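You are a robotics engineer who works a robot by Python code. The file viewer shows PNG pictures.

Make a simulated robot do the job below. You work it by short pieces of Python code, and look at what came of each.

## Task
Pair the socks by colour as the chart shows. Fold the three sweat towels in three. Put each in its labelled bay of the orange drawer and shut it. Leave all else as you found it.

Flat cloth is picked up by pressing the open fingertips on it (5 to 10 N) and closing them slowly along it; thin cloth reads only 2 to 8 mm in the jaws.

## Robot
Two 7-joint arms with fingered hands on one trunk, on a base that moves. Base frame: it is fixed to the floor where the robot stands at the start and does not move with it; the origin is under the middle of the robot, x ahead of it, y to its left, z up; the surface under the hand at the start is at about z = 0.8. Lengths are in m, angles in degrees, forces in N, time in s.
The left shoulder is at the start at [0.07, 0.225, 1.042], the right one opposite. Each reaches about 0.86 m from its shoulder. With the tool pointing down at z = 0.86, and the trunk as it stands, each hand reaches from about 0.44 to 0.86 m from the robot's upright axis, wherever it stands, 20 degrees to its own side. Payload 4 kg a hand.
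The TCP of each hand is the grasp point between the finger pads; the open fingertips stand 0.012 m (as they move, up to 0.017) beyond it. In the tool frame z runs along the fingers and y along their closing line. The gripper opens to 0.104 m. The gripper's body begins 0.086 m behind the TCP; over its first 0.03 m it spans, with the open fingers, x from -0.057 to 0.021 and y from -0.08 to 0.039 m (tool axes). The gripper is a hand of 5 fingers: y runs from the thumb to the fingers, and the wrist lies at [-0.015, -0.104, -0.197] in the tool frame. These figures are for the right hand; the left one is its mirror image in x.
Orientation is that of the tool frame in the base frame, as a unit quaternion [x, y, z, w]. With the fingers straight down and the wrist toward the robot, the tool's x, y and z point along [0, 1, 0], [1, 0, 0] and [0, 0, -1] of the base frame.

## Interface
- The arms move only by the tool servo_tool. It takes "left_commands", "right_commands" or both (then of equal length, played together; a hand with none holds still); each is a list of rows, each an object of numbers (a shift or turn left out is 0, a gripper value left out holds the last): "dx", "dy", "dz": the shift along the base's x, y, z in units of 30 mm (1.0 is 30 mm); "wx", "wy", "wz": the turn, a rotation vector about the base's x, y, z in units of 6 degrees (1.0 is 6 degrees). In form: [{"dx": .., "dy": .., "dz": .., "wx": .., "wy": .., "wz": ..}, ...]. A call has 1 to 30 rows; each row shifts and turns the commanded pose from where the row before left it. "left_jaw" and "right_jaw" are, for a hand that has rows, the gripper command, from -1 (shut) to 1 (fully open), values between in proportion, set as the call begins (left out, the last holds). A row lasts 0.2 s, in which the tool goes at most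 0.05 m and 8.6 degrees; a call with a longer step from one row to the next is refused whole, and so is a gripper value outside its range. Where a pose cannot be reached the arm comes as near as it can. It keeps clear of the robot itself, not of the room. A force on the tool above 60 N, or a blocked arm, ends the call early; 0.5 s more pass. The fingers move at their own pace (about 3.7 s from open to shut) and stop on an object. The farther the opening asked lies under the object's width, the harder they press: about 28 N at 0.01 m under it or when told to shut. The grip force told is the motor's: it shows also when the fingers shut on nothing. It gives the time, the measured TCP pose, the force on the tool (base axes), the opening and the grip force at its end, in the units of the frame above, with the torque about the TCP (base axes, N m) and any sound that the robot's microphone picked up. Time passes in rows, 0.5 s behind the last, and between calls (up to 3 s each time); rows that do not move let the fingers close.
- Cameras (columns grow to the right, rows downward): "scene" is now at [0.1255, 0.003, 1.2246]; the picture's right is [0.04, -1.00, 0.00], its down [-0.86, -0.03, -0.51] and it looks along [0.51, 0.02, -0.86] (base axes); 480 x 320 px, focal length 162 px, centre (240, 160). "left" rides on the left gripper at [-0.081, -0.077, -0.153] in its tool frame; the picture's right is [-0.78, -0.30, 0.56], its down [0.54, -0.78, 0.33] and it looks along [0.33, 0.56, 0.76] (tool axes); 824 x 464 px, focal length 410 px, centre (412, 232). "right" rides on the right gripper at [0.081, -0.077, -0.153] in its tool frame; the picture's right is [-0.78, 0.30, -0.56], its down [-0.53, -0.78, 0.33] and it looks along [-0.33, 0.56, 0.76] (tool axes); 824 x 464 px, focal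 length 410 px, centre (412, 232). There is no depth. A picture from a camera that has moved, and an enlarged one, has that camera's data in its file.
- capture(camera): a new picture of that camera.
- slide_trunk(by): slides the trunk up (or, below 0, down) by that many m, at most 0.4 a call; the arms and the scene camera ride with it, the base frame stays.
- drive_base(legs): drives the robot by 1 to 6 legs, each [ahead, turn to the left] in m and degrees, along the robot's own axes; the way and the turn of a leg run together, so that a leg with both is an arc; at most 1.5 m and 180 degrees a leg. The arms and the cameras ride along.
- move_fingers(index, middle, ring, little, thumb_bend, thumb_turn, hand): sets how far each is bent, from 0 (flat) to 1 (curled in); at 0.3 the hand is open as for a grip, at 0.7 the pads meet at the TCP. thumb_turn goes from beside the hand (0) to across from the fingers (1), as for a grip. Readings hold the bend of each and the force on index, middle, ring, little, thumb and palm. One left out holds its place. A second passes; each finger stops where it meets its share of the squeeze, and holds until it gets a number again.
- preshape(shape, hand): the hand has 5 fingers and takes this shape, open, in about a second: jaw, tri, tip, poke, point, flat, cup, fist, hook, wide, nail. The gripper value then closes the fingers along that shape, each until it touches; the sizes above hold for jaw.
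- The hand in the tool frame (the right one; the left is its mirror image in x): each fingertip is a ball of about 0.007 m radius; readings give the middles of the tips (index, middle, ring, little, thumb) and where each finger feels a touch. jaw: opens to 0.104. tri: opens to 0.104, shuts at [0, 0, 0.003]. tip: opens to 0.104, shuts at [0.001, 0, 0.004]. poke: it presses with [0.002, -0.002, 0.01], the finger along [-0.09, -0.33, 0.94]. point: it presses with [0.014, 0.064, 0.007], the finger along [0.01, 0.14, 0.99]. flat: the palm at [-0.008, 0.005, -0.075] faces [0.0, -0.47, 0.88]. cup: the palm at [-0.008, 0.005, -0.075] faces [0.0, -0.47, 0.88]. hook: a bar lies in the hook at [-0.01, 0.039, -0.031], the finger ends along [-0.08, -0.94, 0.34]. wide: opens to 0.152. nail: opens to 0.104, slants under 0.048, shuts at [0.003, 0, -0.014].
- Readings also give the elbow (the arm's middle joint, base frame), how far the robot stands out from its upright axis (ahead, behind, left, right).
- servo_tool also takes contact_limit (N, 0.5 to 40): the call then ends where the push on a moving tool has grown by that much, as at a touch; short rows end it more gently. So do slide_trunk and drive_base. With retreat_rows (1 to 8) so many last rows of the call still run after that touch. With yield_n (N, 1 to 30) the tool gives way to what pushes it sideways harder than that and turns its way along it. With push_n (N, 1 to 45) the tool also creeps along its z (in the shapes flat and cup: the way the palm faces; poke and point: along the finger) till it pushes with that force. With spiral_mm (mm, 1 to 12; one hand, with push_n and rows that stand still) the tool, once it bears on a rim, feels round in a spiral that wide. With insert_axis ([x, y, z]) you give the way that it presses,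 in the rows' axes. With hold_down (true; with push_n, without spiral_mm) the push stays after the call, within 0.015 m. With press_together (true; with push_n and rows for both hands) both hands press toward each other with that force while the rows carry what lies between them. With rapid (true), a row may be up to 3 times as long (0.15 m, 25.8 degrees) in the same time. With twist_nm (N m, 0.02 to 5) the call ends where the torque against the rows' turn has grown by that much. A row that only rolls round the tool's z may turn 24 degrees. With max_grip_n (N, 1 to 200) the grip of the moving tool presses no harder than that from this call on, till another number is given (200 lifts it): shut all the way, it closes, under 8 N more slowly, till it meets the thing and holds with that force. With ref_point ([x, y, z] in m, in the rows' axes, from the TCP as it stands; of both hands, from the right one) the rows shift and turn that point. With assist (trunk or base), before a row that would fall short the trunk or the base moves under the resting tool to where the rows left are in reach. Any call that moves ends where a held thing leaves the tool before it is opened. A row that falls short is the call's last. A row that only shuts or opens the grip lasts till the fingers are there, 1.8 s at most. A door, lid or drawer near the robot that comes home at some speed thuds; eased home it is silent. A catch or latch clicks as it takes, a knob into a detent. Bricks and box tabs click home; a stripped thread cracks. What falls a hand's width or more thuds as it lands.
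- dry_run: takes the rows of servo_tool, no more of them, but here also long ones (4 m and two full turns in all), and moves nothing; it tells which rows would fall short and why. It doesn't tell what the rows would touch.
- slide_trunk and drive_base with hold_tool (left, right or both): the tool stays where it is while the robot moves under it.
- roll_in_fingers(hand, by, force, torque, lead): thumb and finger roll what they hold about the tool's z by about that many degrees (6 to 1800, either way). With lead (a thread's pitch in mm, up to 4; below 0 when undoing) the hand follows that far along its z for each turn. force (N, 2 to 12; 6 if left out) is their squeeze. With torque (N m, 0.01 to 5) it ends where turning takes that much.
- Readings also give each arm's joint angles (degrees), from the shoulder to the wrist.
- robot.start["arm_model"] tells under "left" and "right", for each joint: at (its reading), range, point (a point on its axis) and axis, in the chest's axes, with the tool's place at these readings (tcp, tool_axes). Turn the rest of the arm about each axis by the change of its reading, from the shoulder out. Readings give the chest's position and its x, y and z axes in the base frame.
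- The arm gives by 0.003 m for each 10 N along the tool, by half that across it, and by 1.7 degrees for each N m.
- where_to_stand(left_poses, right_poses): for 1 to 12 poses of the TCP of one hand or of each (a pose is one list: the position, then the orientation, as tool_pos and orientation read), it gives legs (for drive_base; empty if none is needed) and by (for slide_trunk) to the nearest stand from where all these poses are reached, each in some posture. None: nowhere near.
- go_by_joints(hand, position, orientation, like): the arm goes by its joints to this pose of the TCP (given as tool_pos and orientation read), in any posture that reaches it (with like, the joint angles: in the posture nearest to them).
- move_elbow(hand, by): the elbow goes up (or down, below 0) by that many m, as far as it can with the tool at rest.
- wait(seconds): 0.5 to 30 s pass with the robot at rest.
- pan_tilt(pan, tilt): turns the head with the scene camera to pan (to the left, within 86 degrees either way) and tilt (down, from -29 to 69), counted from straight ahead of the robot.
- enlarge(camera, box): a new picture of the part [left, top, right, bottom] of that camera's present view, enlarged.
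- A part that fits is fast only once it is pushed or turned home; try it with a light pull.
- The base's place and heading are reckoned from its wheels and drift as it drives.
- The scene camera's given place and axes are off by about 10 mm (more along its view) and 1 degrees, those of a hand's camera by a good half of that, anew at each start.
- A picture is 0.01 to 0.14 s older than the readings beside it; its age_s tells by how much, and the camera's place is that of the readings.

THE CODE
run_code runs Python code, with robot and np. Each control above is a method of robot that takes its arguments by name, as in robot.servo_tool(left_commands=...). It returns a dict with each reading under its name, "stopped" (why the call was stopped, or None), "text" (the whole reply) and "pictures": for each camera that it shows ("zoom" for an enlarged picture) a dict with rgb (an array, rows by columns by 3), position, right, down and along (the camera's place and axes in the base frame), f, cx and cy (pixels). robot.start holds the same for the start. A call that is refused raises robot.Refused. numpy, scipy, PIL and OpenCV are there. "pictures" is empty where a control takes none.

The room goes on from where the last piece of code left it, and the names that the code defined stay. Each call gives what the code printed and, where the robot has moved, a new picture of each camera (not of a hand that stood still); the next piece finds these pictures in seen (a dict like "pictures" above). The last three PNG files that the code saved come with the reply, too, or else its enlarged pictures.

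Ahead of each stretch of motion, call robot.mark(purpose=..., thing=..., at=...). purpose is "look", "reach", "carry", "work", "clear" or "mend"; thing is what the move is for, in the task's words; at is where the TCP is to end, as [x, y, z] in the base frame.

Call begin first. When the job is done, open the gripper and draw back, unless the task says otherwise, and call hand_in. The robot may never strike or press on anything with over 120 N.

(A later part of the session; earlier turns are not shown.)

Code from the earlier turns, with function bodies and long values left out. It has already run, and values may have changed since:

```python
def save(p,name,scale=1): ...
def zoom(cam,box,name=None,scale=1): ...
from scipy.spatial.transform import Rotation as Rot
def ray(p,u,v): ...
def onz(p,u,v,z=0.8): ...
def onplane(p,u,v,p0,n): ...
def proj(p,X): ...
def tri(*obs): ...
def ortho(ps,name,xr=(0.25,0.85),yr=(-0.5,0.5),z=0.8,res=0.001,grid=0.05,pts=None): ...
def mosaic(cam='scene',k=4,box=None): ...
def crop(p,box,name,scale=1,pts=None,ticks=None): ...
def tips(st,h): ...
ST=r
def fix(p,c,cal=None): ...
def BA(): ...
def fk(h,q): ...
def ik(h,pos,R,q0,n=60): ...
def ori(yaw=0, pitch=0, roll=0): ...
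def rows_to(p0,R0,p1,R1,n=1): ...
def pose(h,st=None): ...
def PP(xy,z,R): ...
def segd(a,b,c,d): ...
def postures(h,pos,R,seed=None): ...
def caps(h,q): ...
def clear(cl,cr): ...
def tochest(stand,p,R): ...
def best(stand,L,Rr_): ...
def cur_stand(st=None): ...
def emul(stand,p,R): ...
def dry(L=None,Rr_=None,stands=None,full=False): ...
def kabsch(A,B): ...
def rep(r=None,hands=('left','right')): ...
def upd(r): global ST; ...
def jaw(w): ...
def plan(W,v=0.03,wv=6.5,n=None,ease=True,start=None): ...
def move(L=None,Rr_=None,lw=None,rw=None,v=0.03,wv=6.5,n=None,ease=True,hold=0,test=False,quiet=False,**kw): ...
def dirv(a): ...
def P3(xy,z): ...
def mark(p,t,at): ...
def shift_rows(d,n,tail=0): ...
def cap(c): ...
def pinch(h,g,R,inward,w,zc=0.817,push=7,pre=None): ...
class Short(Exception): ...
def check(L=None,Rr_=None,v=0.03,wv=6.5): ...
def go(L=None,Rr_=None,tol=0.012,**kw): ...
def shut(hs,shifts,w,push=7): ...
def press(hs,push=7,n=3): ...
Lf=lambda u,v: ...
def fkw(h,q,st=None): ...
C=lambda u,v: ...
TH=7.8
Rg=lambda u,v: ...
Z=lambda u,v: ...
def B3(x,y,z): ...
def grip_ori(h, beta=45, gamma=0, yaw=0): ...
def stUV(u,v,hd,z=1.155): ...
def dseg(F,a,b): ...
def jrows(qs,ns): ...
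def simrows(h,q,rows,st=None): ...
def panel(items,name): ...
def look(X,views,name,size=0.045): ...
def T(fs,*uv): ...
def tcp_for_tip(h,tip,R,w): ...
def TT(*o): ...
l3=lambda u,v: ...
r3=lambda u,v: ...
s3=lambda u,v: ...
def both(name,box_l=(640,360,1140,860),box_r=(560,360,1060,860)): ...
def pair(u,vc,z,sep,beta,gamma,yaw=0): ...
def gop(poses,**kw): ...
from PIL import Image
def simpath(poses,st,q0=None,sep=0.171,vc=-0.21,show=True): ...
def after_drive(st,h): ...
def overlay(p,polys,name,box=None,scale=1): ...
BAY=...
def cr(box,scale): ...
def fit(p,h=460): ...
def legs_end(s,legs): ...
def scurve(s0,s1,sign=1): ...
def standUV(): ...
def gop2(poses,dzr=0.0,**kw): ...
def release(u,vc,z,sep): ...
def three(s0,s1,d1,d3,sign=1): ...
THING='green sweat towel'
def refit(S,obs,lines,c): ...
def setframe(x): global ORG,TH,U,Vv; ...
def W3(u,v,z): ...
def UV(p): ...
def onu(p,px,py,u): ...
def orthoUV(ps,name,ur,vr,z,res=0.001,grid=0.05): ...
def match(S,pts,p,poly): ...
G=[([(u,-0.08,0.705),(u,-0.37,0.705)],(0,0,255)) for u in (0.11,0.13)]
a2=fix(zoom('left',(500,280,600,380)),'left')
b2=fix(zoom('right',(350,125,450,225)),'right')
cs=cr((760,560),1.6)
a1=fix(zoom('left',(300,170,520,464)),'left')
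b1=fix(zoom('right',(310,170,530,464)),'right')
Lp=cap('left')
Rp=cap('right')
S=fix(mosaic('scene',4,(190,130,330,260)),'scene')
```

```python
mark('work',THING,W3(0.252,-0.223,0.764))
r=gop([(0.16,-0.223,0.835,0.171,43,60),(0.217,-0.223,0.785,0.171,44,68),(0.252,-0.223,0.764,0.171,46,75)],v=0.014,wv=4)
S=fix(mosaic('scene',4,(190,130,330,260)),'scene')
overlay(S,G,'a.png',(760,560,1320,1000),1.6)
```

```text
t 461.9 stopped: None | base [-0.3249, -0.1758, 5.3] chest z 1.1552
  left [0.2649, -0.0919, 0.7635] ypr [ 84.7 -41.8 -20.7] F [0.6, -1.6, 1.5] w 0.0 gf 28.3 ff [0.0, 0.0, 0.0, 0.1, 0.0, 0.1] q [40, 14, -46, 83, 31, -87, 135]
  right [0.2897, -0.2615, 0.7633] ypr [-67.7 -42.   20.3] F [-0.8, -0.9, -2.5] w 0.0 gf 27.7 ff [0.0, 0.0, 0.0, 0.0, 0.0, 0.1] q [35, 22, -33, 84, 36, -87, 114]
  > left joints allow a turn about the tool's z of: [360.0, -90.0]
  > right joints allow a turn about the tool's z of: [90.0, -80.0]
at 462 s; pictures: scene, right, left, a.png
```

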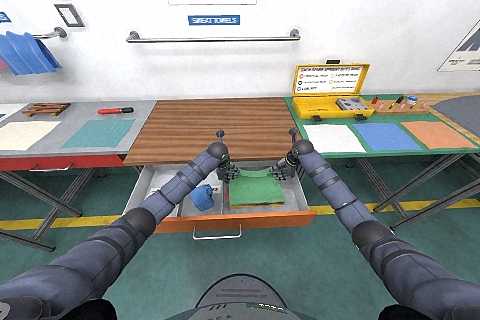

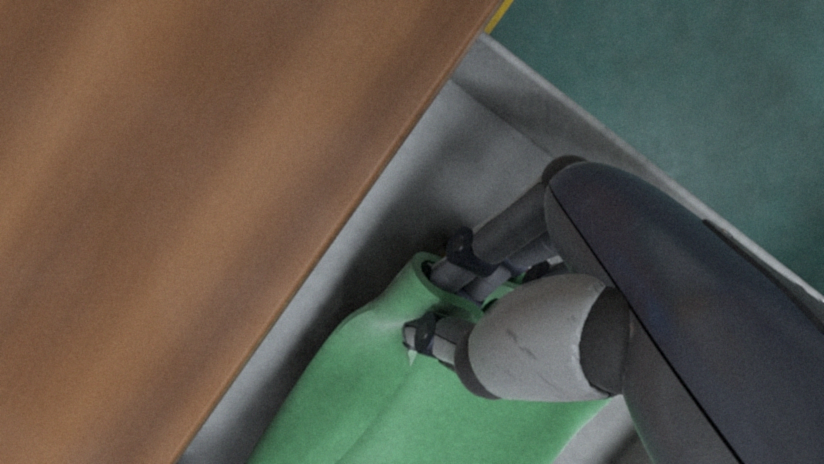

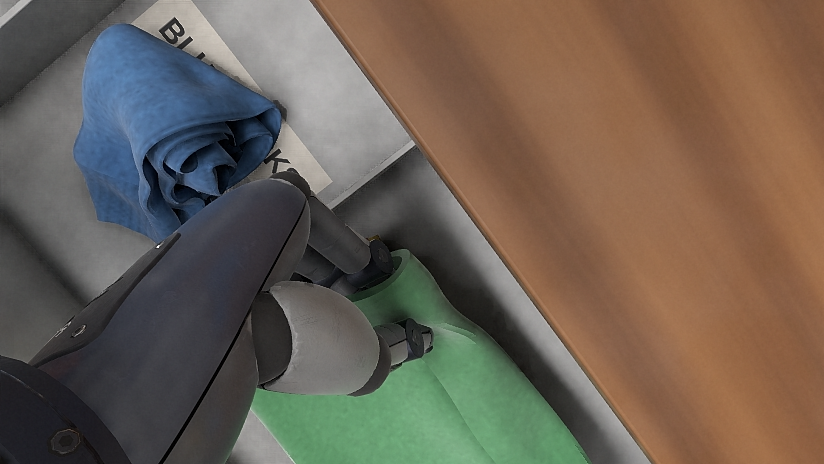

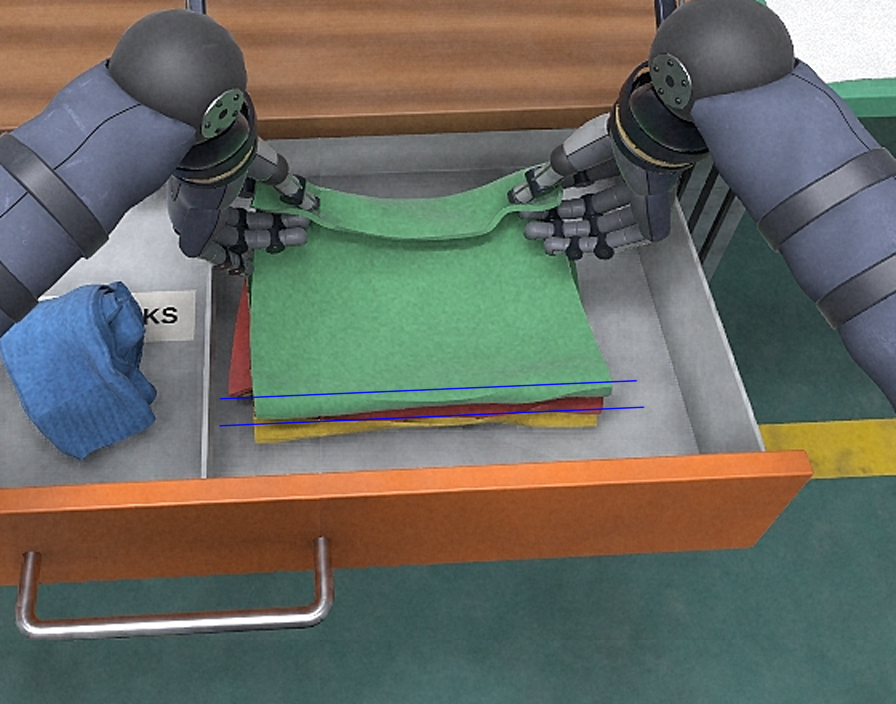

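```python
mark('work',THING,W3(0.155,-0.223,0.757))
r=gop([(0.26,-0.223,0.782,0.171,46,76),(0.245,-0.223,0.762,0.171,46,78),(0.215,-0.223,0.758,0.171,46,78),(0.155,-0.223,0.757,0.171,46,78)],v=0.011,wv=4)
Lp=cap('left');Rp=cap('right')
S=fix(mosaic('scene',4,(190,130,330,260)),'scene')
overlay(S,G,'a.png',(760,560,1320,1000),1.6)
orthoUV([Lp],'b.png',(0.05,0.30),(-0.40,-0.05),0.712,res=0.0005);orthoUV([Rp],'c.png',(0.05,0.30),(-0.40,-0.05),0.712,res=0.0005)
```

```text
t 465.5 stopped: None | base [-0.3249, -0.1757, 5.3] chest z 1.1554
  left [0.1679, -0.107, 0.757] ypr [ 87.6 -43.3 -16.3] F [1.8, -1.8, 2.1] w 0.0 gf 27.8 ff [0.0, 0.1, 0.0, 0.0, 0.1, 0.0] q [30, 18, -47, 102, 30, -95, 144]
  right [0.1941, -0.2759, 0.7577] ypr [-69.6 -42.9  16.7] F [-0.5, -1.3, -1.5] w 0.0 gf 28.1 ff [0.1, 0.0, 0.0, 0.0, 0.0, 0.0] q [22, 29, -31, 104, 37, -93, 121]
  > left joints allow a turn about the tool's z of: [360.0, -60.0]
  > right joints allow a turn about the tool's z of: [70.0, -360.0]
at 466 s; pictures: scene, right, left, a.png, b.png, c.png
```

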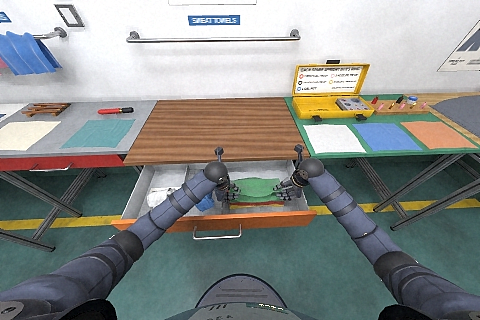

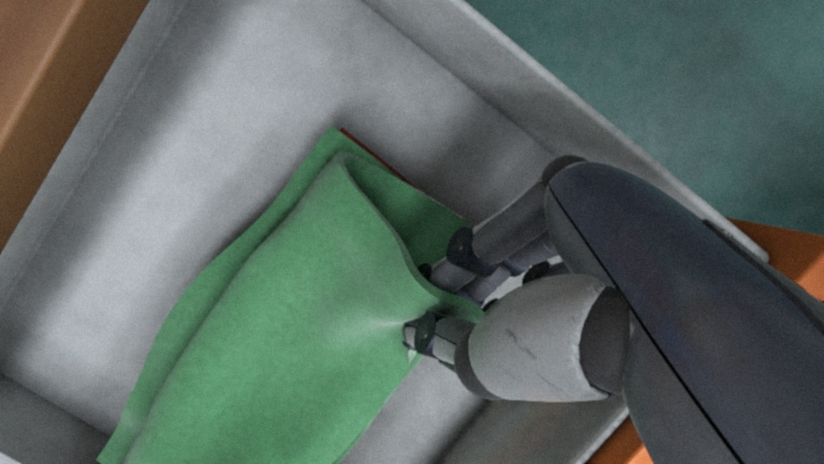

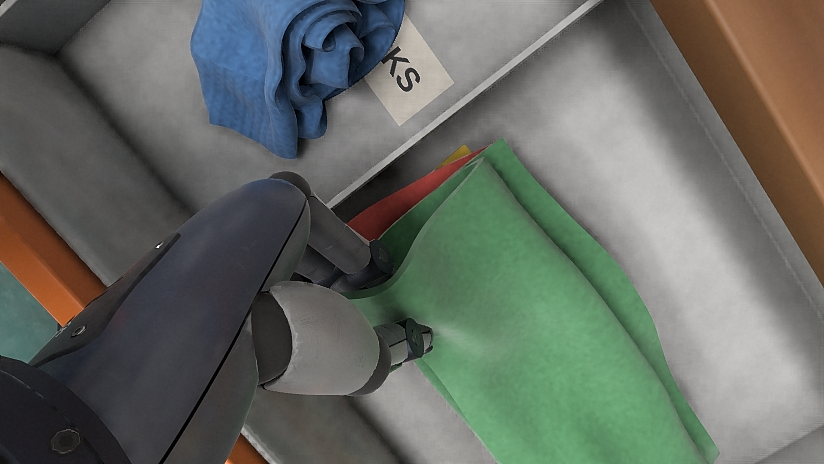

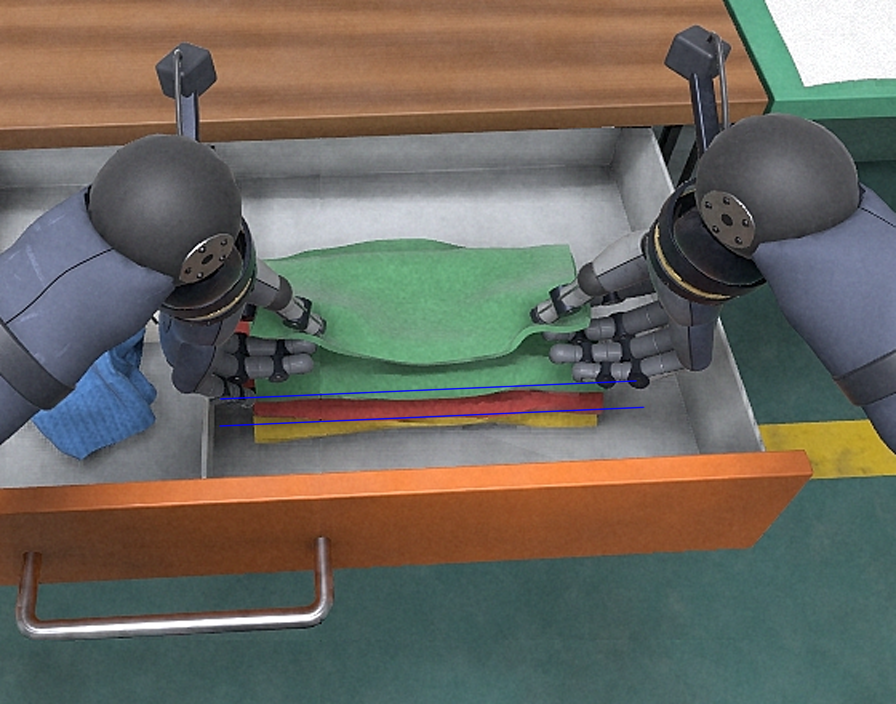

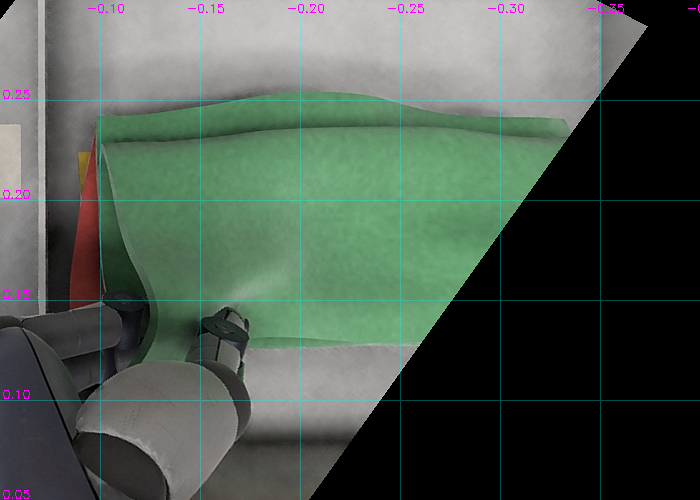

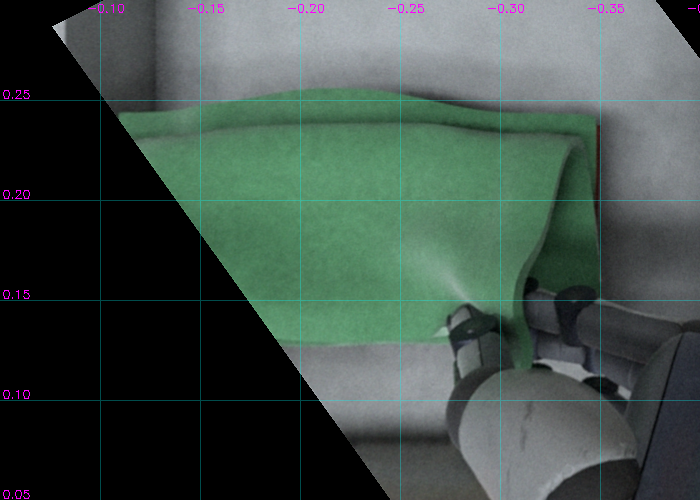

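```python
release(0.155,-0.223,0.757,0.171)
Lp=cap('left');Rp=cap('right')
S=fix(mosaic('scene',4,(190,130,330,260)),'scene')
overlay(S,G,'a.png',(760,560,1320,1000),1.6)
orthoUV([Lp],'b.png',(0.05,0.30),(-0.40,-0.05),0.712,res=0.0005);orthoUV([Rp],'c.png',(0.05,0.30),(-0.40,-0.05),0.712,res=0.0005)
```

```text
t 468.9 stopped: None | base [-0.3249, -0.1757, 5.3] chest z 1.1554
  left [0.1645, -0.0939, 0.7767] ypr [ 90.8 -33.4 -14.2] F [1.9, -1.2, 0.9] w 0.0761 gf 0.1 ff [0.0, 0.1, 0.0, 0.0, 0.0, 0.1] q [34, 16, -50, 103, 26, -107, 147]
  right [0.1947, -0.2879, 0.7765] ypr [-73.2 -33.3  14.1] F [-0.8, -1.3, -2.5] w 0.0741 gf 0.0 ff [0.0, 0.1, 0.0, 0.0, 0.0, 0.0] q [26, 28, -35, 107, 30, -102, 125]
  > left joints allow a turn about the tool's z of: [360.0, -30.0]
  > right joints allow a turn about the tool's z of: [60.0, -360.0]
at 469 s; pictures: scene, right, left, a.png, b.png, c.png
```

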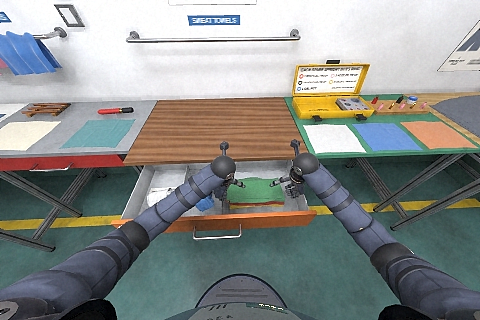

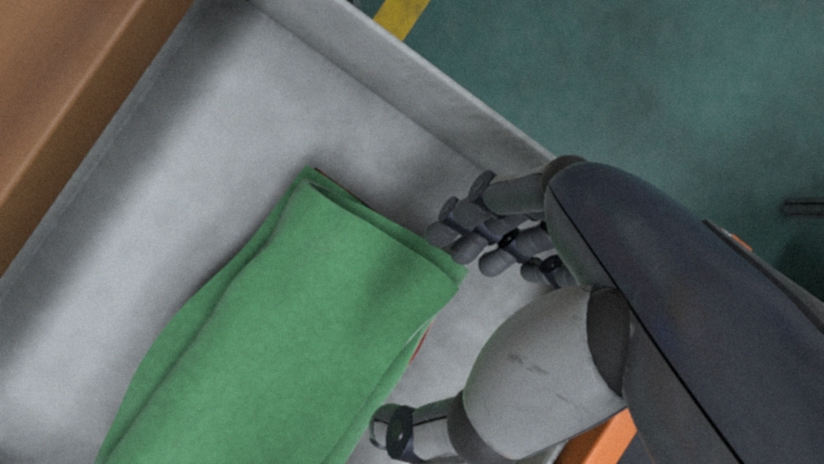

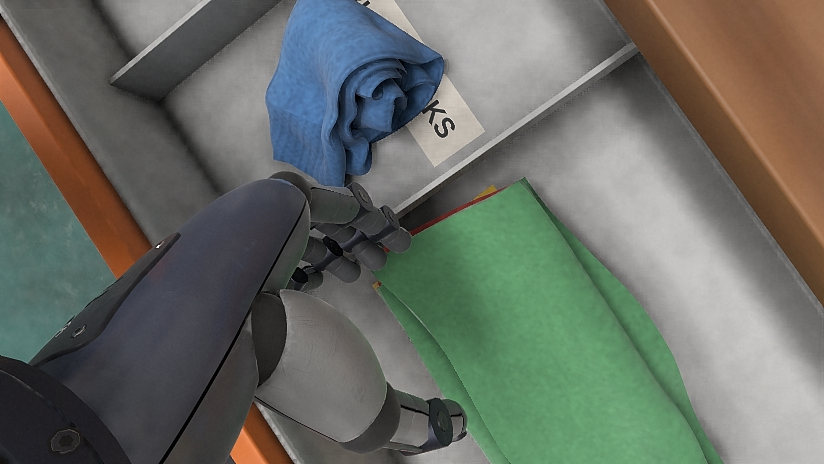

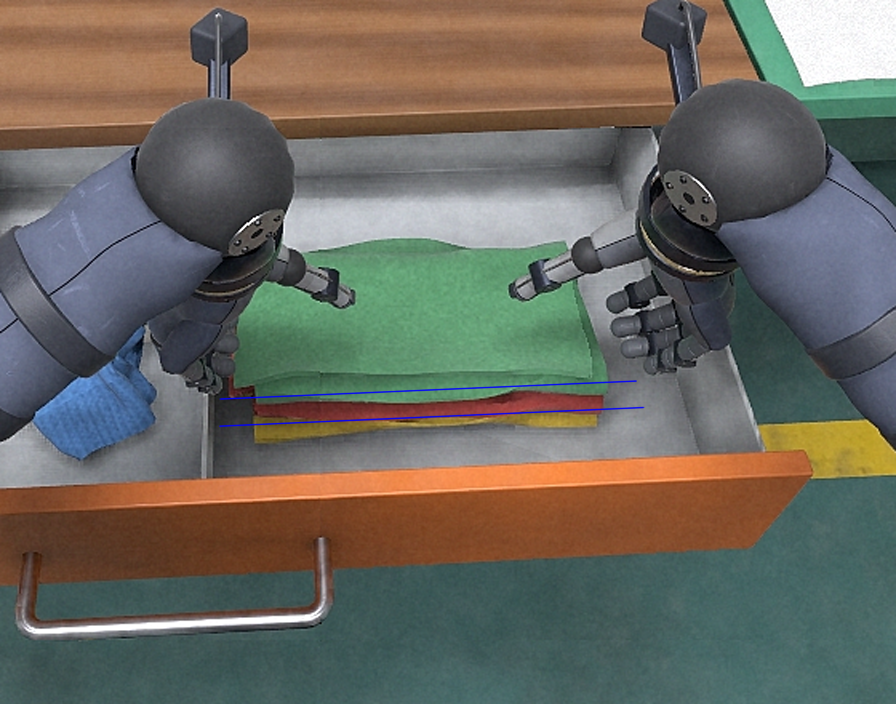

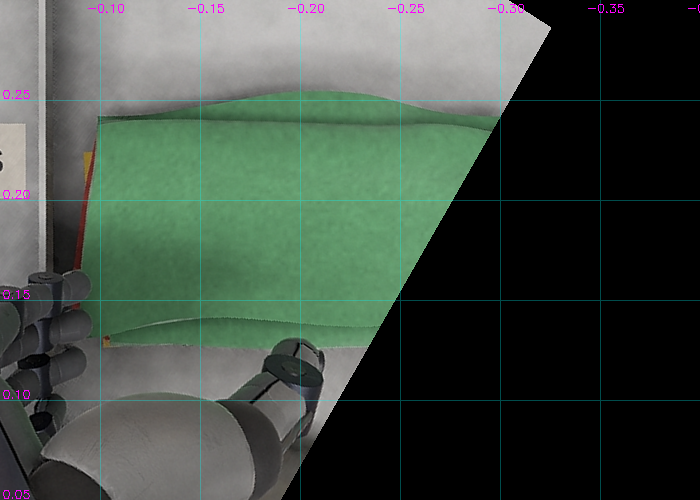

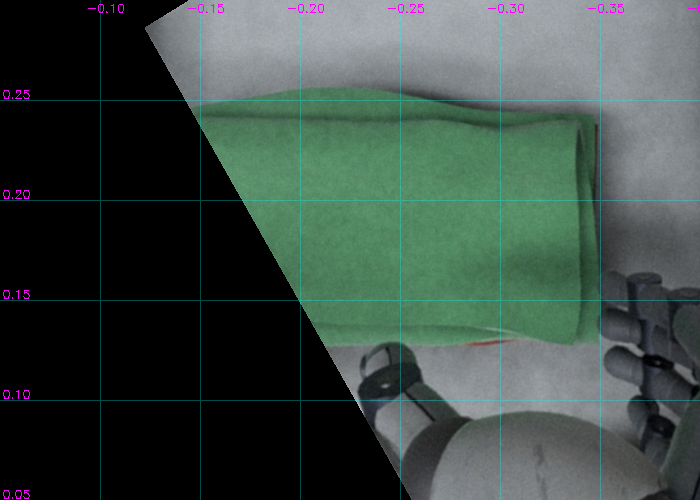

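```python
Rpush=ori(TH,45)
def tipTCP(u,v,z,R=Rpush,w=0.075): return W3(u,v,z)-R.apply([0,0.0075+w/2,0.004])
A=pair(0.135,-0.215,0.86,0.22,56,72)
Lw=[A[0],(W3(0.02,0.02,0.87),ori(TH+35,35)),(W3(-0.04,0.095,0.79),ori(TH+5,43)),(tipTCP(-0.005,0.095,0.73),Rpush)]
Rw=[A[1],(W3(0.12,-0.35,0.91),grip_ori('right',54,62)),(W3(0.115,-0.37,0.93),grip_ori('right',52,56)),(W3(0.11,-0.38,0.94),grip_ori('right',52,52))]
print(check(Lw,Rw)); print(UV(Lw[-1][0]))
print(dry(Lw+[(tipTCP(0.15,0.095,0.73),Rpush),(tipTCP(0.31,0.095,0.725),Rpush)]))
q=np.array(ST['left_joint angles'],float); p,R=pose('left')
for p1,R1 in Lw+[(tipTCP(0.15,0.095,0.73),Rpush),(tipTCP(0.31,0.095,0.725),Rpush)]:
    n=int(np.ceil(max(np.linalg.norm(p1-p)/0.02,np.degrees((R1*R.inv()).magnitude())/4)))
    q=simrows('left',q,rows_to(p,R,p1,R1,n))[-1]; P=fkw('left',q)[2]; print(q,'elbow',UV(P[3]).round(2),'wrist',UV(P[5]).round(2),round(np.degrees((R1*R.inv()).magnitude()))); p,R=p1,R1
```

```text
(False, 'left hand would fall short: row 10, 11, 12, 13, 14, 15, 16, 17, 20 (row 10: joint 6, 7 at its end (1 is at the shoulder); short by 0.007 m and 3.0 degrees; another posture of the arm reaches the last pose; with assist the robot looks for a place from which the rows are in reach)')
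[-0.0396  0.095   0.701 ]
left hand would fall short: row 2, 3, 4, 5 (row 2: joint 6, 7 at its end (1 is at the shoulder); short by 0.103 m and 48.0 degrees; another posture of the arm reaches the last pose; with assist the robot looks for a place from which the rows are in reach)
[  45.   24.  -57.  118.   36. -113.  160.] elbow [-0.03  0.2   0.95] wrist [ 0.05 -0.08  1.07] 6
[ 103.    5. -137.  138.   58. -113.  170.] elbow [0.07 0.09 1.22] wrist [-0.11 -0.07  1.01] 81
[  94.    2. -145.  142.   48. -113.  170.] elbow [0.07 0.07 1.16] wrist [-0.15 -0.04  0.98] 31
[  76.   16. -145.  130.   21. -113.  151.] elbow [0.05 0.15 1.06] wrist [-0.14 -0.03  0.9 ] 5
[  88.   20. -142.  112.   25.  -86.  136.] elbow [0.06 0.17 1.13] wrist [ 0.01 -0.03  0.9 ] 0
[  87.   16. -139.   80.   33.  -62.  119.] elbow [0.06 0.15 1.12] wrist [ 0.17 -0.03  0.89] 0
at 469 s; pictures: scene
```

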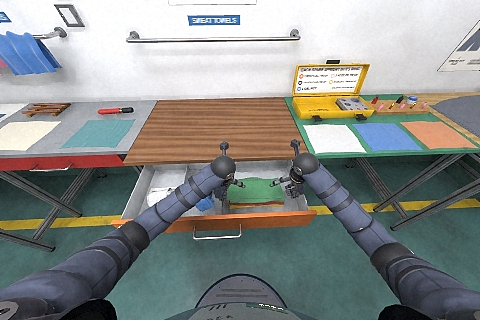

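```python
s0=standUV(); s1=legs_end(s0,[[-0.11,0]]); stB=stUV(*s1); print(s1)
Rpush=grip_ori('left',70,10)
def tipTCP(u,v,z,R=None,w=0.03): return W3(u,v,z)-(R or Rpush).apply([-0.006,0.0075+w/2,0.004])
A1=pair(0.148,-0.222,0.82,0.205,53,68); A2=pair(0.135,-0.215,0.885,0.26,46,46)
Lw2=[(W3(-0.02,0.04,0.85),grip_ori('left',56,32)),(W3(-0.03,0.10,0.78),grip_ori('left',66,17)),(tipTCP(-0.005,0.125,0.73),Rpush)]
Lw3=[(tipTCP(0.15,0.125,0.73),Rpush),(tipTCP(0.31,0.125,0.73),Rpush)]
print(UV(Lw2[-1][0]))
print(check([A1[0],A2[0]],[A1[1],A2[1]]))
cs_=cur_stand()
print(dry([A1[0],A2[0]]+Lw2+Lw3,None,[cs_,cs_]+[stB]*5))
q=np.array(ST['left_joint angles'],float); p,R=pose('left')
for p1,R1 in [A1[0],A2[0]]+[emul(stB,*w) for w in Lw2+Lw3]:
    n=int(np.ceil(max(np.linalg.norm(p1-p)/0.02,np.degrees((R1*R.inv()).magnitude())/4)))
    q=simrows('left',q,rows_to(p,R,p1,R1,n))[-1]; P=fkw('left',q)[2]; print(q,round(np.degrees((R1*R.inv()).magnitude()))); p,R=p1,R1
```

```text
[-0.4527 -0.1234 -3.4923]
[-0.0173  0.1052  0.7261]
(True, 'every row is in reach')
left hand would fall short: row 5, 6, 7 (row 5: joint 7 at its end (1 is at the shoulder); short by 0.03 m and 4.0 degrees; another posture of the arm reaches the last pose; with assist the robot looks for a place from which the rows are in reach)
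[  33.   20.  -51.  115.   20. -106.  149.] 11
[ 26.  34. -51. 134.   6. -92. 151.] 23
[  5.  56. -53. 141. -24. -79. 168.] 17
[-34.  23. -15. 122. -66. -42. 170.] 18
[-28. -21.  17. 104. -13.  12.  90.] 8
[ -1. -19.  24.  85. -16.   6.  85.] 0
[ 32. -13.  40.  45. -19.  16.  74.] 0
at 469 s; pictures: scene
```

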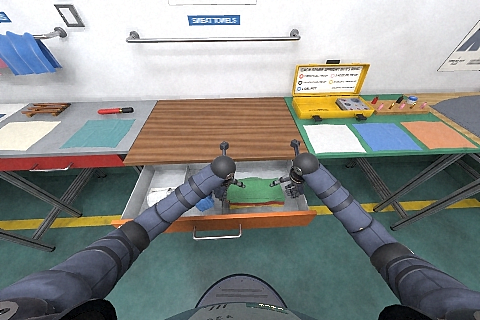

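```python
for b,g in [(62,40),(68,42),(60,48)]:
    Rpush=grip_ori('left',b,g)
    Lw2=[(W3(-0.015,0.04,0.86),grip_ori('left',52,45)),(W3(-0.03,0.10,0.79),grip_ori('left',b-3,g+2)),(tipTCP(-0.005,0.125,0.725),Rpush)]
    Lw3=[(tipTCP(0.15,0.125,0.725),Rpush),(tipTCP(0.31,0.125,0.725),Rpush)]
    print(b,g,dry([A1[0],A2[0]]+Lw2+Lw3,None,[cs_,cs_]+[stB]*5))
    q=np.array(ST['left_joint angles'],float); p,R=pose('left')
    for p1,R1 in [A1[0],A2[0]]+[emul(stB,*w) for w in Lw2+Lw3]:
        n=int(np.ceil(max(np.linalg.norm(p1-p)/0.02,np.degrees((R1*R.inv()).magnitude())/4)))
        q=simrows('left',q,rows_to(p,R,p1,R1,n))[-1]; print(q,end=' '); p,R=p1,R1
    pts=np.array([[-0.006,0.022,0.004],[0.011,0.022,0.004],[0.028,0.023,0],[0.043,0.02,-0.015],[0,-0.023,0.003],[-0.016,0.045,-0.04],[-0.024,0.039,-0.086],[0.058,0.039,-0.086],[0.02,-0.08,-0.1],[0,-0.05,-0.04],[-0.081,-0.077,-0.153]])
    print('\n',np.array([UV(Lw3[-1][0]+Rpush.apply(a)) for a in pts]).round(3).tolist())
```

```text
62 40 every row is in reach
[  33.   20.  -51.  115.   20. -106.  149.] [ 26.  34. -51. 134.   6. -92. 151.] [ 11.  58. -44. 142.   4. -79. 159.] [ -3.  63. -46. 134. -14. -70. 170.] [ -8.  54. -44. 122. -24. -65. 170.] [ 15.  43. -44. 100.  -7. -57. 155.] [ 39.  28. -47.  62.   3. -43. 142.] 
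 [[0.31, 0.125, 0.725], [0.299, 0.125, 0.712], [0.286, 0.127, 0.701], [0.265, 0.132, 0.699], [0.289, 0.085, 0.735], [0.295, 0.166, 0.751], [0.267, 0.182, 0.785], [0.214, 0.182, 0.722], [0.186, 0.083, 0.795], [0.25, 0.082, 0.767], [0.216, 0.111, 0.902]]
68 42 every row is in reach
[  33.   20.  -51.  115.   20. -106.  149.] [ 26.  34. -51. 134.   6. -92. 151.] [ 11.  58. -44. 142.   4. -79. 159.] [  2.  59. -48. 135. -13. -81. 166.] [  1.  53. -51. 123. -23. -76. 170.] [ 21.  42. -49.  99.  -9. -66. 157.] [ 43.  25. -50.  58.  -2. -49. 146.] 
 [[0.31, 0.125, 0.725], [0.298, 0.125, 0.712], [0.285, 0.127, 0.702], [0.263, 0.13, 0.701], [0.293, 0.083, 0.733], [0.293, 0.162, 0.754], [0.265, 0.174, 0.79], [0.21, 0.174, 0.729], [0.192, 0.069, 0.796], [0.255, 0.074, 0.766], [0.224, 0.092, 0.903]]
60 48 every row is in reach
[  33.   20.  -51.  115.   20. -106.  149.] [ 26.  34. -51. 134.   6. -92. 151.] [ 11.  58. -44. 142.   4. -79. 159.] [  2.  66. -44. 135.   1. -70. 165.] [ -0.  59. -47. 124. -10. -66. 167.] [ 22.  46. -47.  99.   6. -59. 150.] [ 45.  28. -50.  57.  16. -45. 132.] 
 [[0.31, 0.125, 0.725], [0.297, 0.125, 0.714], [0.283, 0.127, 0.705], [0.262, 0.132, 0.705], [0.29, 0.086, 0.739], [0.299, 0.166, 0.752], [0.277, 0.184, 0.789], [0.216, 0.184, 0.734], [0.196, 0.088, 0.813], [0.256, 0.084, 0.776], [0.241, 0.117, 0.913]]
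at 469 s; pictures: scene
```

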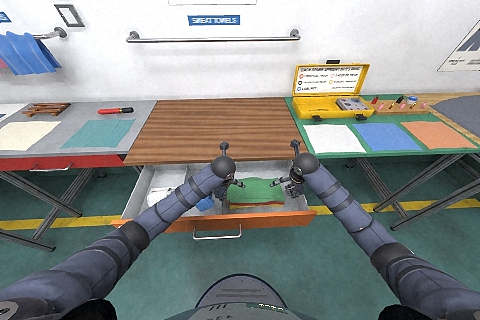

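```python
mark('clear',THING,W3(0.025,-0.208,0.885))
r=go([A1[0],A2[0]],[A1[1],A2[1]],v=0.025,quiet=True)
Lv=fix(mosaic('left',2),'left'); Rv=fix(mosaic('right',2),'right'); Sv=fix(mosaic('scene',4,(100,130,330,260)),'scene')
r=upd(robot.drive_base(legs=[[-0.11,0]])); rep(r); print(standUV())
S=fix(mosaic('scene',4,(100,120,340,260)),'scene')
overlay(S,BAY+[([(-0.015,0.039,0.706),(-0.015,-0.14,0.706)],(255,255,0))],'a.png',(440,560,1300,1000),1.6)
Image.fromarray(Lv['rgb']).save('b.png')
```

```text
t 476.3 stopped: stopped in leg 1: the robot was blocked (the scanner: something stands in the base's way); the commanded pose is now the measured one | base [-0.4089, -0.1867, 5.2] chest z 1.1547
  left [0.0535, -0.0663, 0.886] ypr [ 65.1 -29.5 -53.5] F [0.5, -0.7, 2.3] w 0.0761 gf 0.0 ff [0.0, 0.0, 0.1, 0.0, 0.0, 0.1] q [26, 33, -52, 134, 6, -93, 152]
  right [0.0943, -0.3222, 0.8845] ypr [-47.4 -29.8  53.4] F [-0.4, -0.7, -2.4] w 0.0741 gf 0.0 ff [0.0, 0.0, 0.0, 0.1, 0.0, 0.1] q [7, 44, -20, 133, 26, -75, 127]
  > stops so far: 1
  > stopped in leg 1: the robot was blocked (the scanner: something stands in the base's way); the commanded pose is now the measured one
[-0.4276 -0.1281 -3.5923]
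at 476 s; pictures: scene, right, left, a.png, b.png
```

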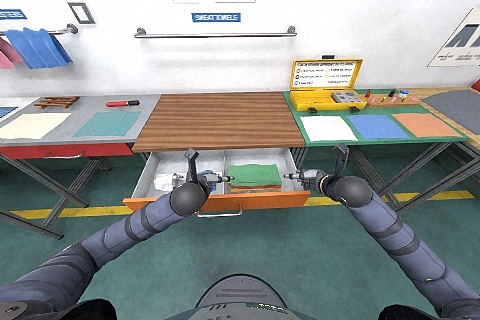

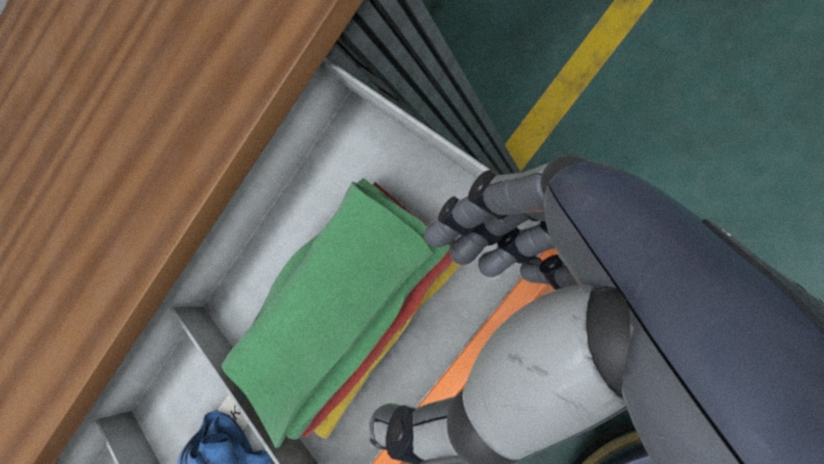

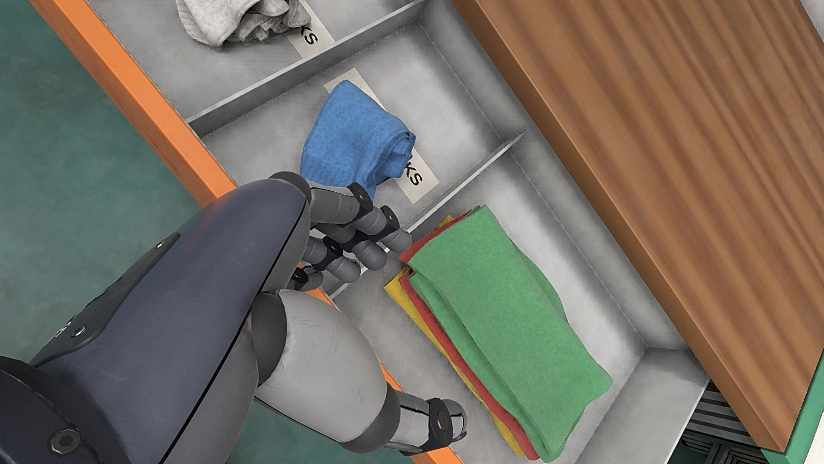

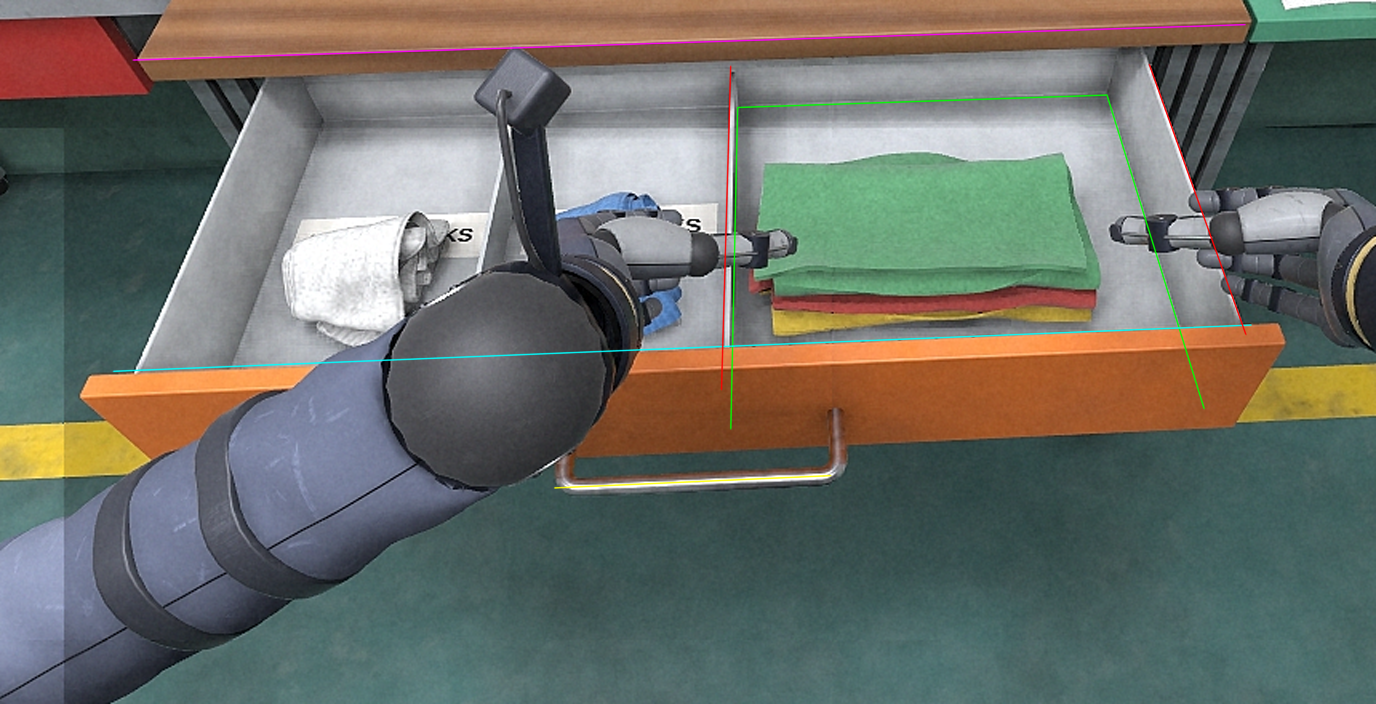

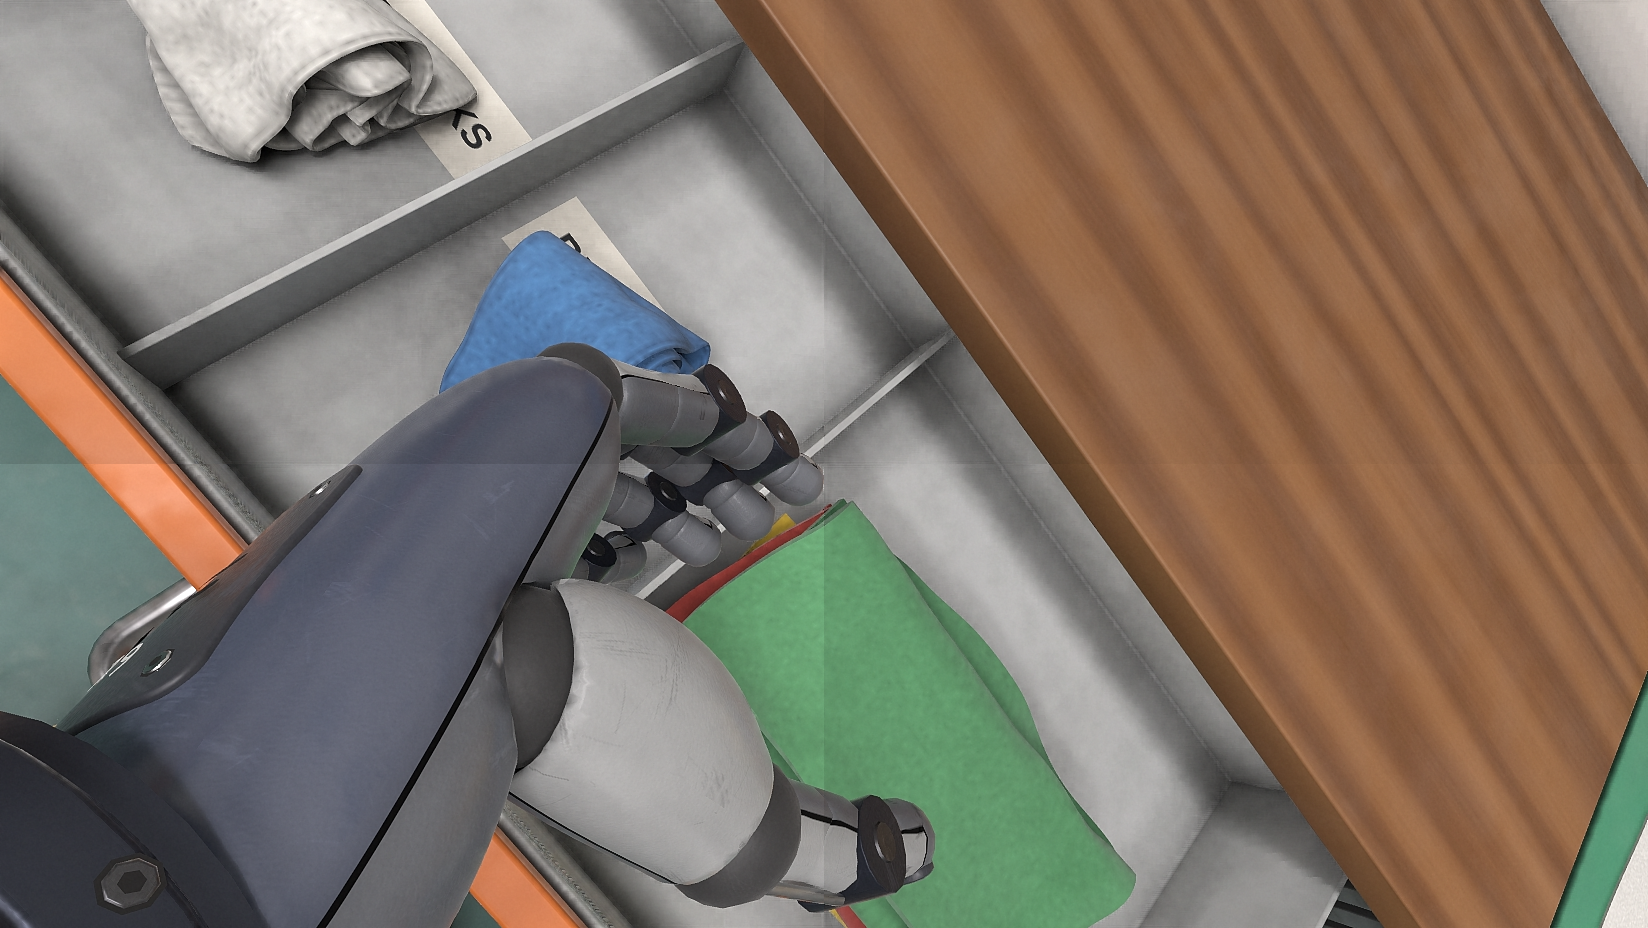

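```python
print(r['text'][:1500])
Rpush=grip_ori('left',67,45)
Lw2=[(W3(0.005,0.03,0.865),grip_ori('left',52,47)),(W3(-0.02,0.095,0.795),grip_ori('left',62,47)),(tipTCP(0.005,0.128,0.725),Rpush)]
Lw3=[(tipTCP(0.15,0.128,0.725),Rpush),(tipTCP(0.31,0.128,0.725),Rpush)]
print(check(Lw2)); print(dry(Lw2+Lw3))
q=np.array(ST['left_joint angles'],float); p,R=pose('left')
for p1,R1 in Lw2+Lw3:
    n=int(np.ceil(max(np.linalg.norm(p1-p)/0.02,np.degrees((R1*R.inv()).magnitude())/4)))
    q=simrows('left',q,rows_to(p,R,p1,R1,n))[-1]; P=fkw('left',q)[2]; print(q,UV(P[3]).round(2)); p,R=p1,R1
# clearance of the hand over the front panel along the way
rows=plan({'left':Lw2}); p,R=pose('left')
for r_ in rows['left']:
    p=p+0.03*np.array([r_[a] for a in ('dx','dy','dz')]); R=Rot.from_rotvec(np.radians(6*np.array([r_[a] for a in ('wx','wy','wz')])))*R
    X=np.array([UV(p+R.apply(a)) for a in np.vstack([pts[:10],[[-0.006,0.045,0.004],[0.028,0.046,0],[0.043,0.043,-0.018]]])])
    d=np.hypot(np.clip(0.03-X[:,0],0,None),np.clip(X[:,2]-0.772,0,None)); print(round(d.min(),3),end=' ')
```

```text
clock: 476.3
left_tool_pos: [0.0535, -0.0663, 0.886]
left_orientation: [0.074, 0.868, -0.316, 0.376]
left_force: [0.5, -0.7, 2.3]
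left_ft_torque: [0.23, 0.69, 0.16]
left_grip_width: 0.0761
left_gripper_force: 0.0
left_shape: jaw
left_bend: [0.41, 0.41, 0.41, 0.43, 0.4, 0.99]
left_finger forces: [0.0, 0.0, 0.1, 0.0, 0.0, 0.1]
left_fingertips: [[-0.0055, 0.0441, 0.0039], [0.011, 0.0441, 0.0041], [0.0286, 0.0454, 0.0017], [0.0422, 0.0455, -0.0131], [0.0001, -0.0453, 0.002]]
left_joint angles: [26.4, 33.3, -51.9, 134.1, 6.4, -93.3, 152.0]
left_elbow: [-0.241, 0.224, 0.905]
right_tool_pos: [0.0943, -0.3222, 0.8845]
right_orientation: [0.846, 0.206, 0.321, -0.372]
right_force: [-0.4, -0.7, -2.4]
right_ft_torque: [-0.09, -0.3, -0.37]
right_grip_width: 0.0741
right_gripper_force: 0.0
right_shape: jaw
right_bend: [0.41, 0.41, 0.41, 0.42, 0.42, 0.99]
right_finger forces: [0.0, 0.0, 0.0, 0.1, 0.0, 0.1]
right_fingertips: [[0.0062, 0.0449, 0.0043], [-0.0114, 0.0451, 0.0043], [-0.0269, 0.045, 0.0003], [-0.0432, 0.0463, -0.0136], [-0.0004, -0.0443, 0.0028]]
right_joint angles: [7.2, 43.6, -20.0, 132.7, 26.0, -75.1, 127.1]
right_elbow: [-0.25, -0.621, 0.915]
trunk travel left (down, up): [-0.65, 0.29]
robot x, y, heading: [-0.4089, -0.1867, 5.2]
stands out: [0.53, 0.27, 0.47, 0.53]
chest position: [-0.4103, -0.1865, 1.1547]
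chest axes: [[0.9957, 0.0931, -0.0001], [-0.0931, 0.9957, 0.0], [0.0001, 0.0, 1.0]]
head pan, tilt: [0.0, 48.0]
stops so far: 1
stopped in leg 1: the robot was blocked (t
(False, 'left hand would fall short: row 6 (row 6: joint 4 at its end (1 is at the shoulder); short by 0.009 m and 1.0 degrees; another posture of the arm reaches the last pose; with assist the robot looks for a place from which the rows are in reach)')
every row is in reach
[ 14.  55. -46. 142.   9. -84. 157.] [-0.27  0.35  0.96]
[  2.  61. -49. 137.  -6. -80. 165.] [-0.31  0.37  0.98]
[  0.  54. -52. 124. -16. -76. 168.] [-0.32  0.35  0.95]
[ 19.  44. -50. 103.  -2. -68. 154.] [-0.24  0.3   0.92]
[ 40.  28. -51.  66.   7. -54. 140.] [-0.13  0.22  0.93]
0.072 0.071 0.067 0.063 0.06 0.056 0.05 0.036 0.029 0.026 0.022 0.019
at 476 s; pictures: scene
```

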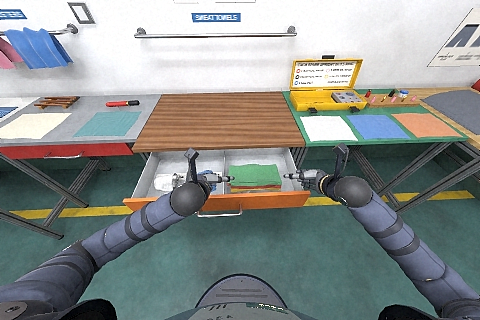

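```python
print(r['text'][1450:])
Lw2=[(W3(0.02,0.04,0.853),grip_ori('left',52,47)),(W3(-0.014,0.097,0.79),grip_ori('left',62,47)),(tipTCP(0.006,0.128,0.725),Rpush)]
ok,t=check(Lw2); print(t)
rows=plan({'left':Lw2}); p,R=pose('left'); dm=[]
for r_ in rows['left']:
    p=p+0.03*np.array([r_[a] for a in ('dx','dy','dz')]); R=Rot.from_rotvec(np.radians(6*np.array([r_[a] for a in ('wx','wy','wz')])))*R
    X=np.array([UV(p+R.apply(a)) for a in np.vstack([pts[:10],[[-0.006,0.045,0.004],[0.028,0.046,0],[0.043,0.043,-0.018]]])])
    dm.append(np.hypot(np.clip(0.03-X[:,0],0,None),np.clip(X[:,2]-0.772,0,None)).min())
print(np.round(dm,3))
assert ok and min(dm)>0.015
mark('reach','orange drawer',Lw2[-1][0])
r=go(Lw2,lw=0.03,v=0.026)
mark('work','orange drawer',tipTCP(0.303,0.128,0.725))
r=go([(tipTCP(0.03,0.128,0.725),Rpush)],v=0.008,ease=False,n=4,hold=0)
print(UV(tips(ST,'left')[0]).round(4))
```

```text
far: 1
stopped in leg 1: the robot was blocked (the scanner: something stands in the base's way); the commanded pose is now the measured one
every row is in reach
[0.072 0.07  0.064 0.056 0.047 0.04  0.038 0.028 0.023 0.022 0.02  0.018]
t 479.2 stopped: None | base [-0.4089, -0.1867, 5.2] chest z 1.1548
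  left [-0.0298, 0.1115, 0.7292] ypr [ 82.1 -16.  -47.2] F [-0.8, -1.4, 2.3] w 0.0286 gf 0.0 ff [0.0, 0.0, 0.0, 0.1, 0.0, 0.0] q [-18, 42, -29, 126, -21, -71, 151]
  > left joints allow a turn about the tool's z of: [170.0, -100.0]
  > stops so far: 1
t 480.5 stopped: None | base [-0.409, -0.1867, 5.3] chest z 1.1547
  left [-0.0069, 0.1156, 0.7293] ypr [ 82.3 -16.  -47.3] F [-5.1, -1.4, 0.2] w 0.0284 gf 0.1 ff [3.5, 0.1, 0.0, 0.0, 0.1, 0.1] q [-14, 40, -28, 123, -18, -71, 149]
  > left_touch: [[-0.0095, 0.0207, 0.0127], -, -, -, -]
  > left joints allow a turn about the tool's z of: [200.0, -100.0]
  > stops so far: 1
[0.0286 0.1267 0.7255]
at 481 s; pictures: scene, left
```

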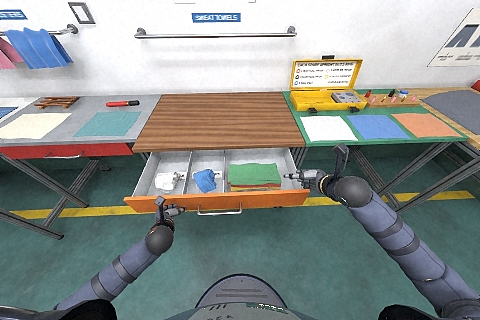

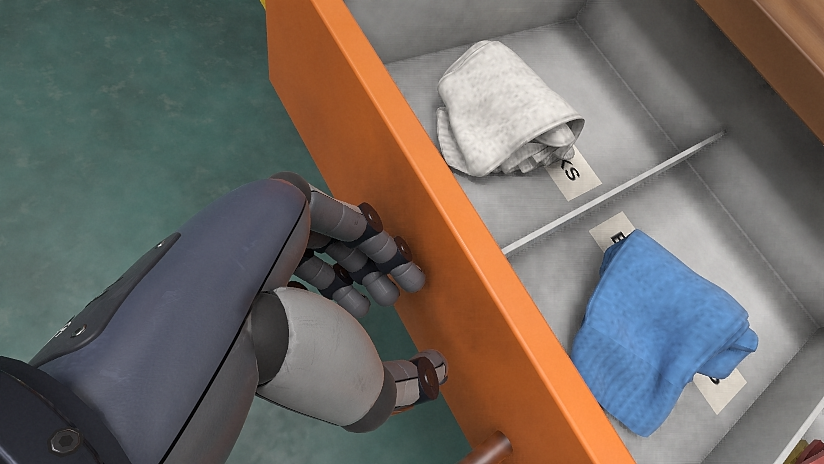

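```python
S=fix(mosaic('scene',4,(100,120,340,260)),'scene')
overlay(S,[],'a.png',(520,580,1240,860),2.2)
Lp=fix(mosaic('left',2,(410,0,824,464)),'left'); Image.fromarray(Lp['rgb'][:,800:]).save('b.png')
Rp=fix(mosaic('right',2,(200,150,520,464)),'right'); Image.fromarray(Rp['rgb'][300:,380:1100]).save('c.png')
```

```text
at 481 s; pictures: a.png, b.png, c.png
```

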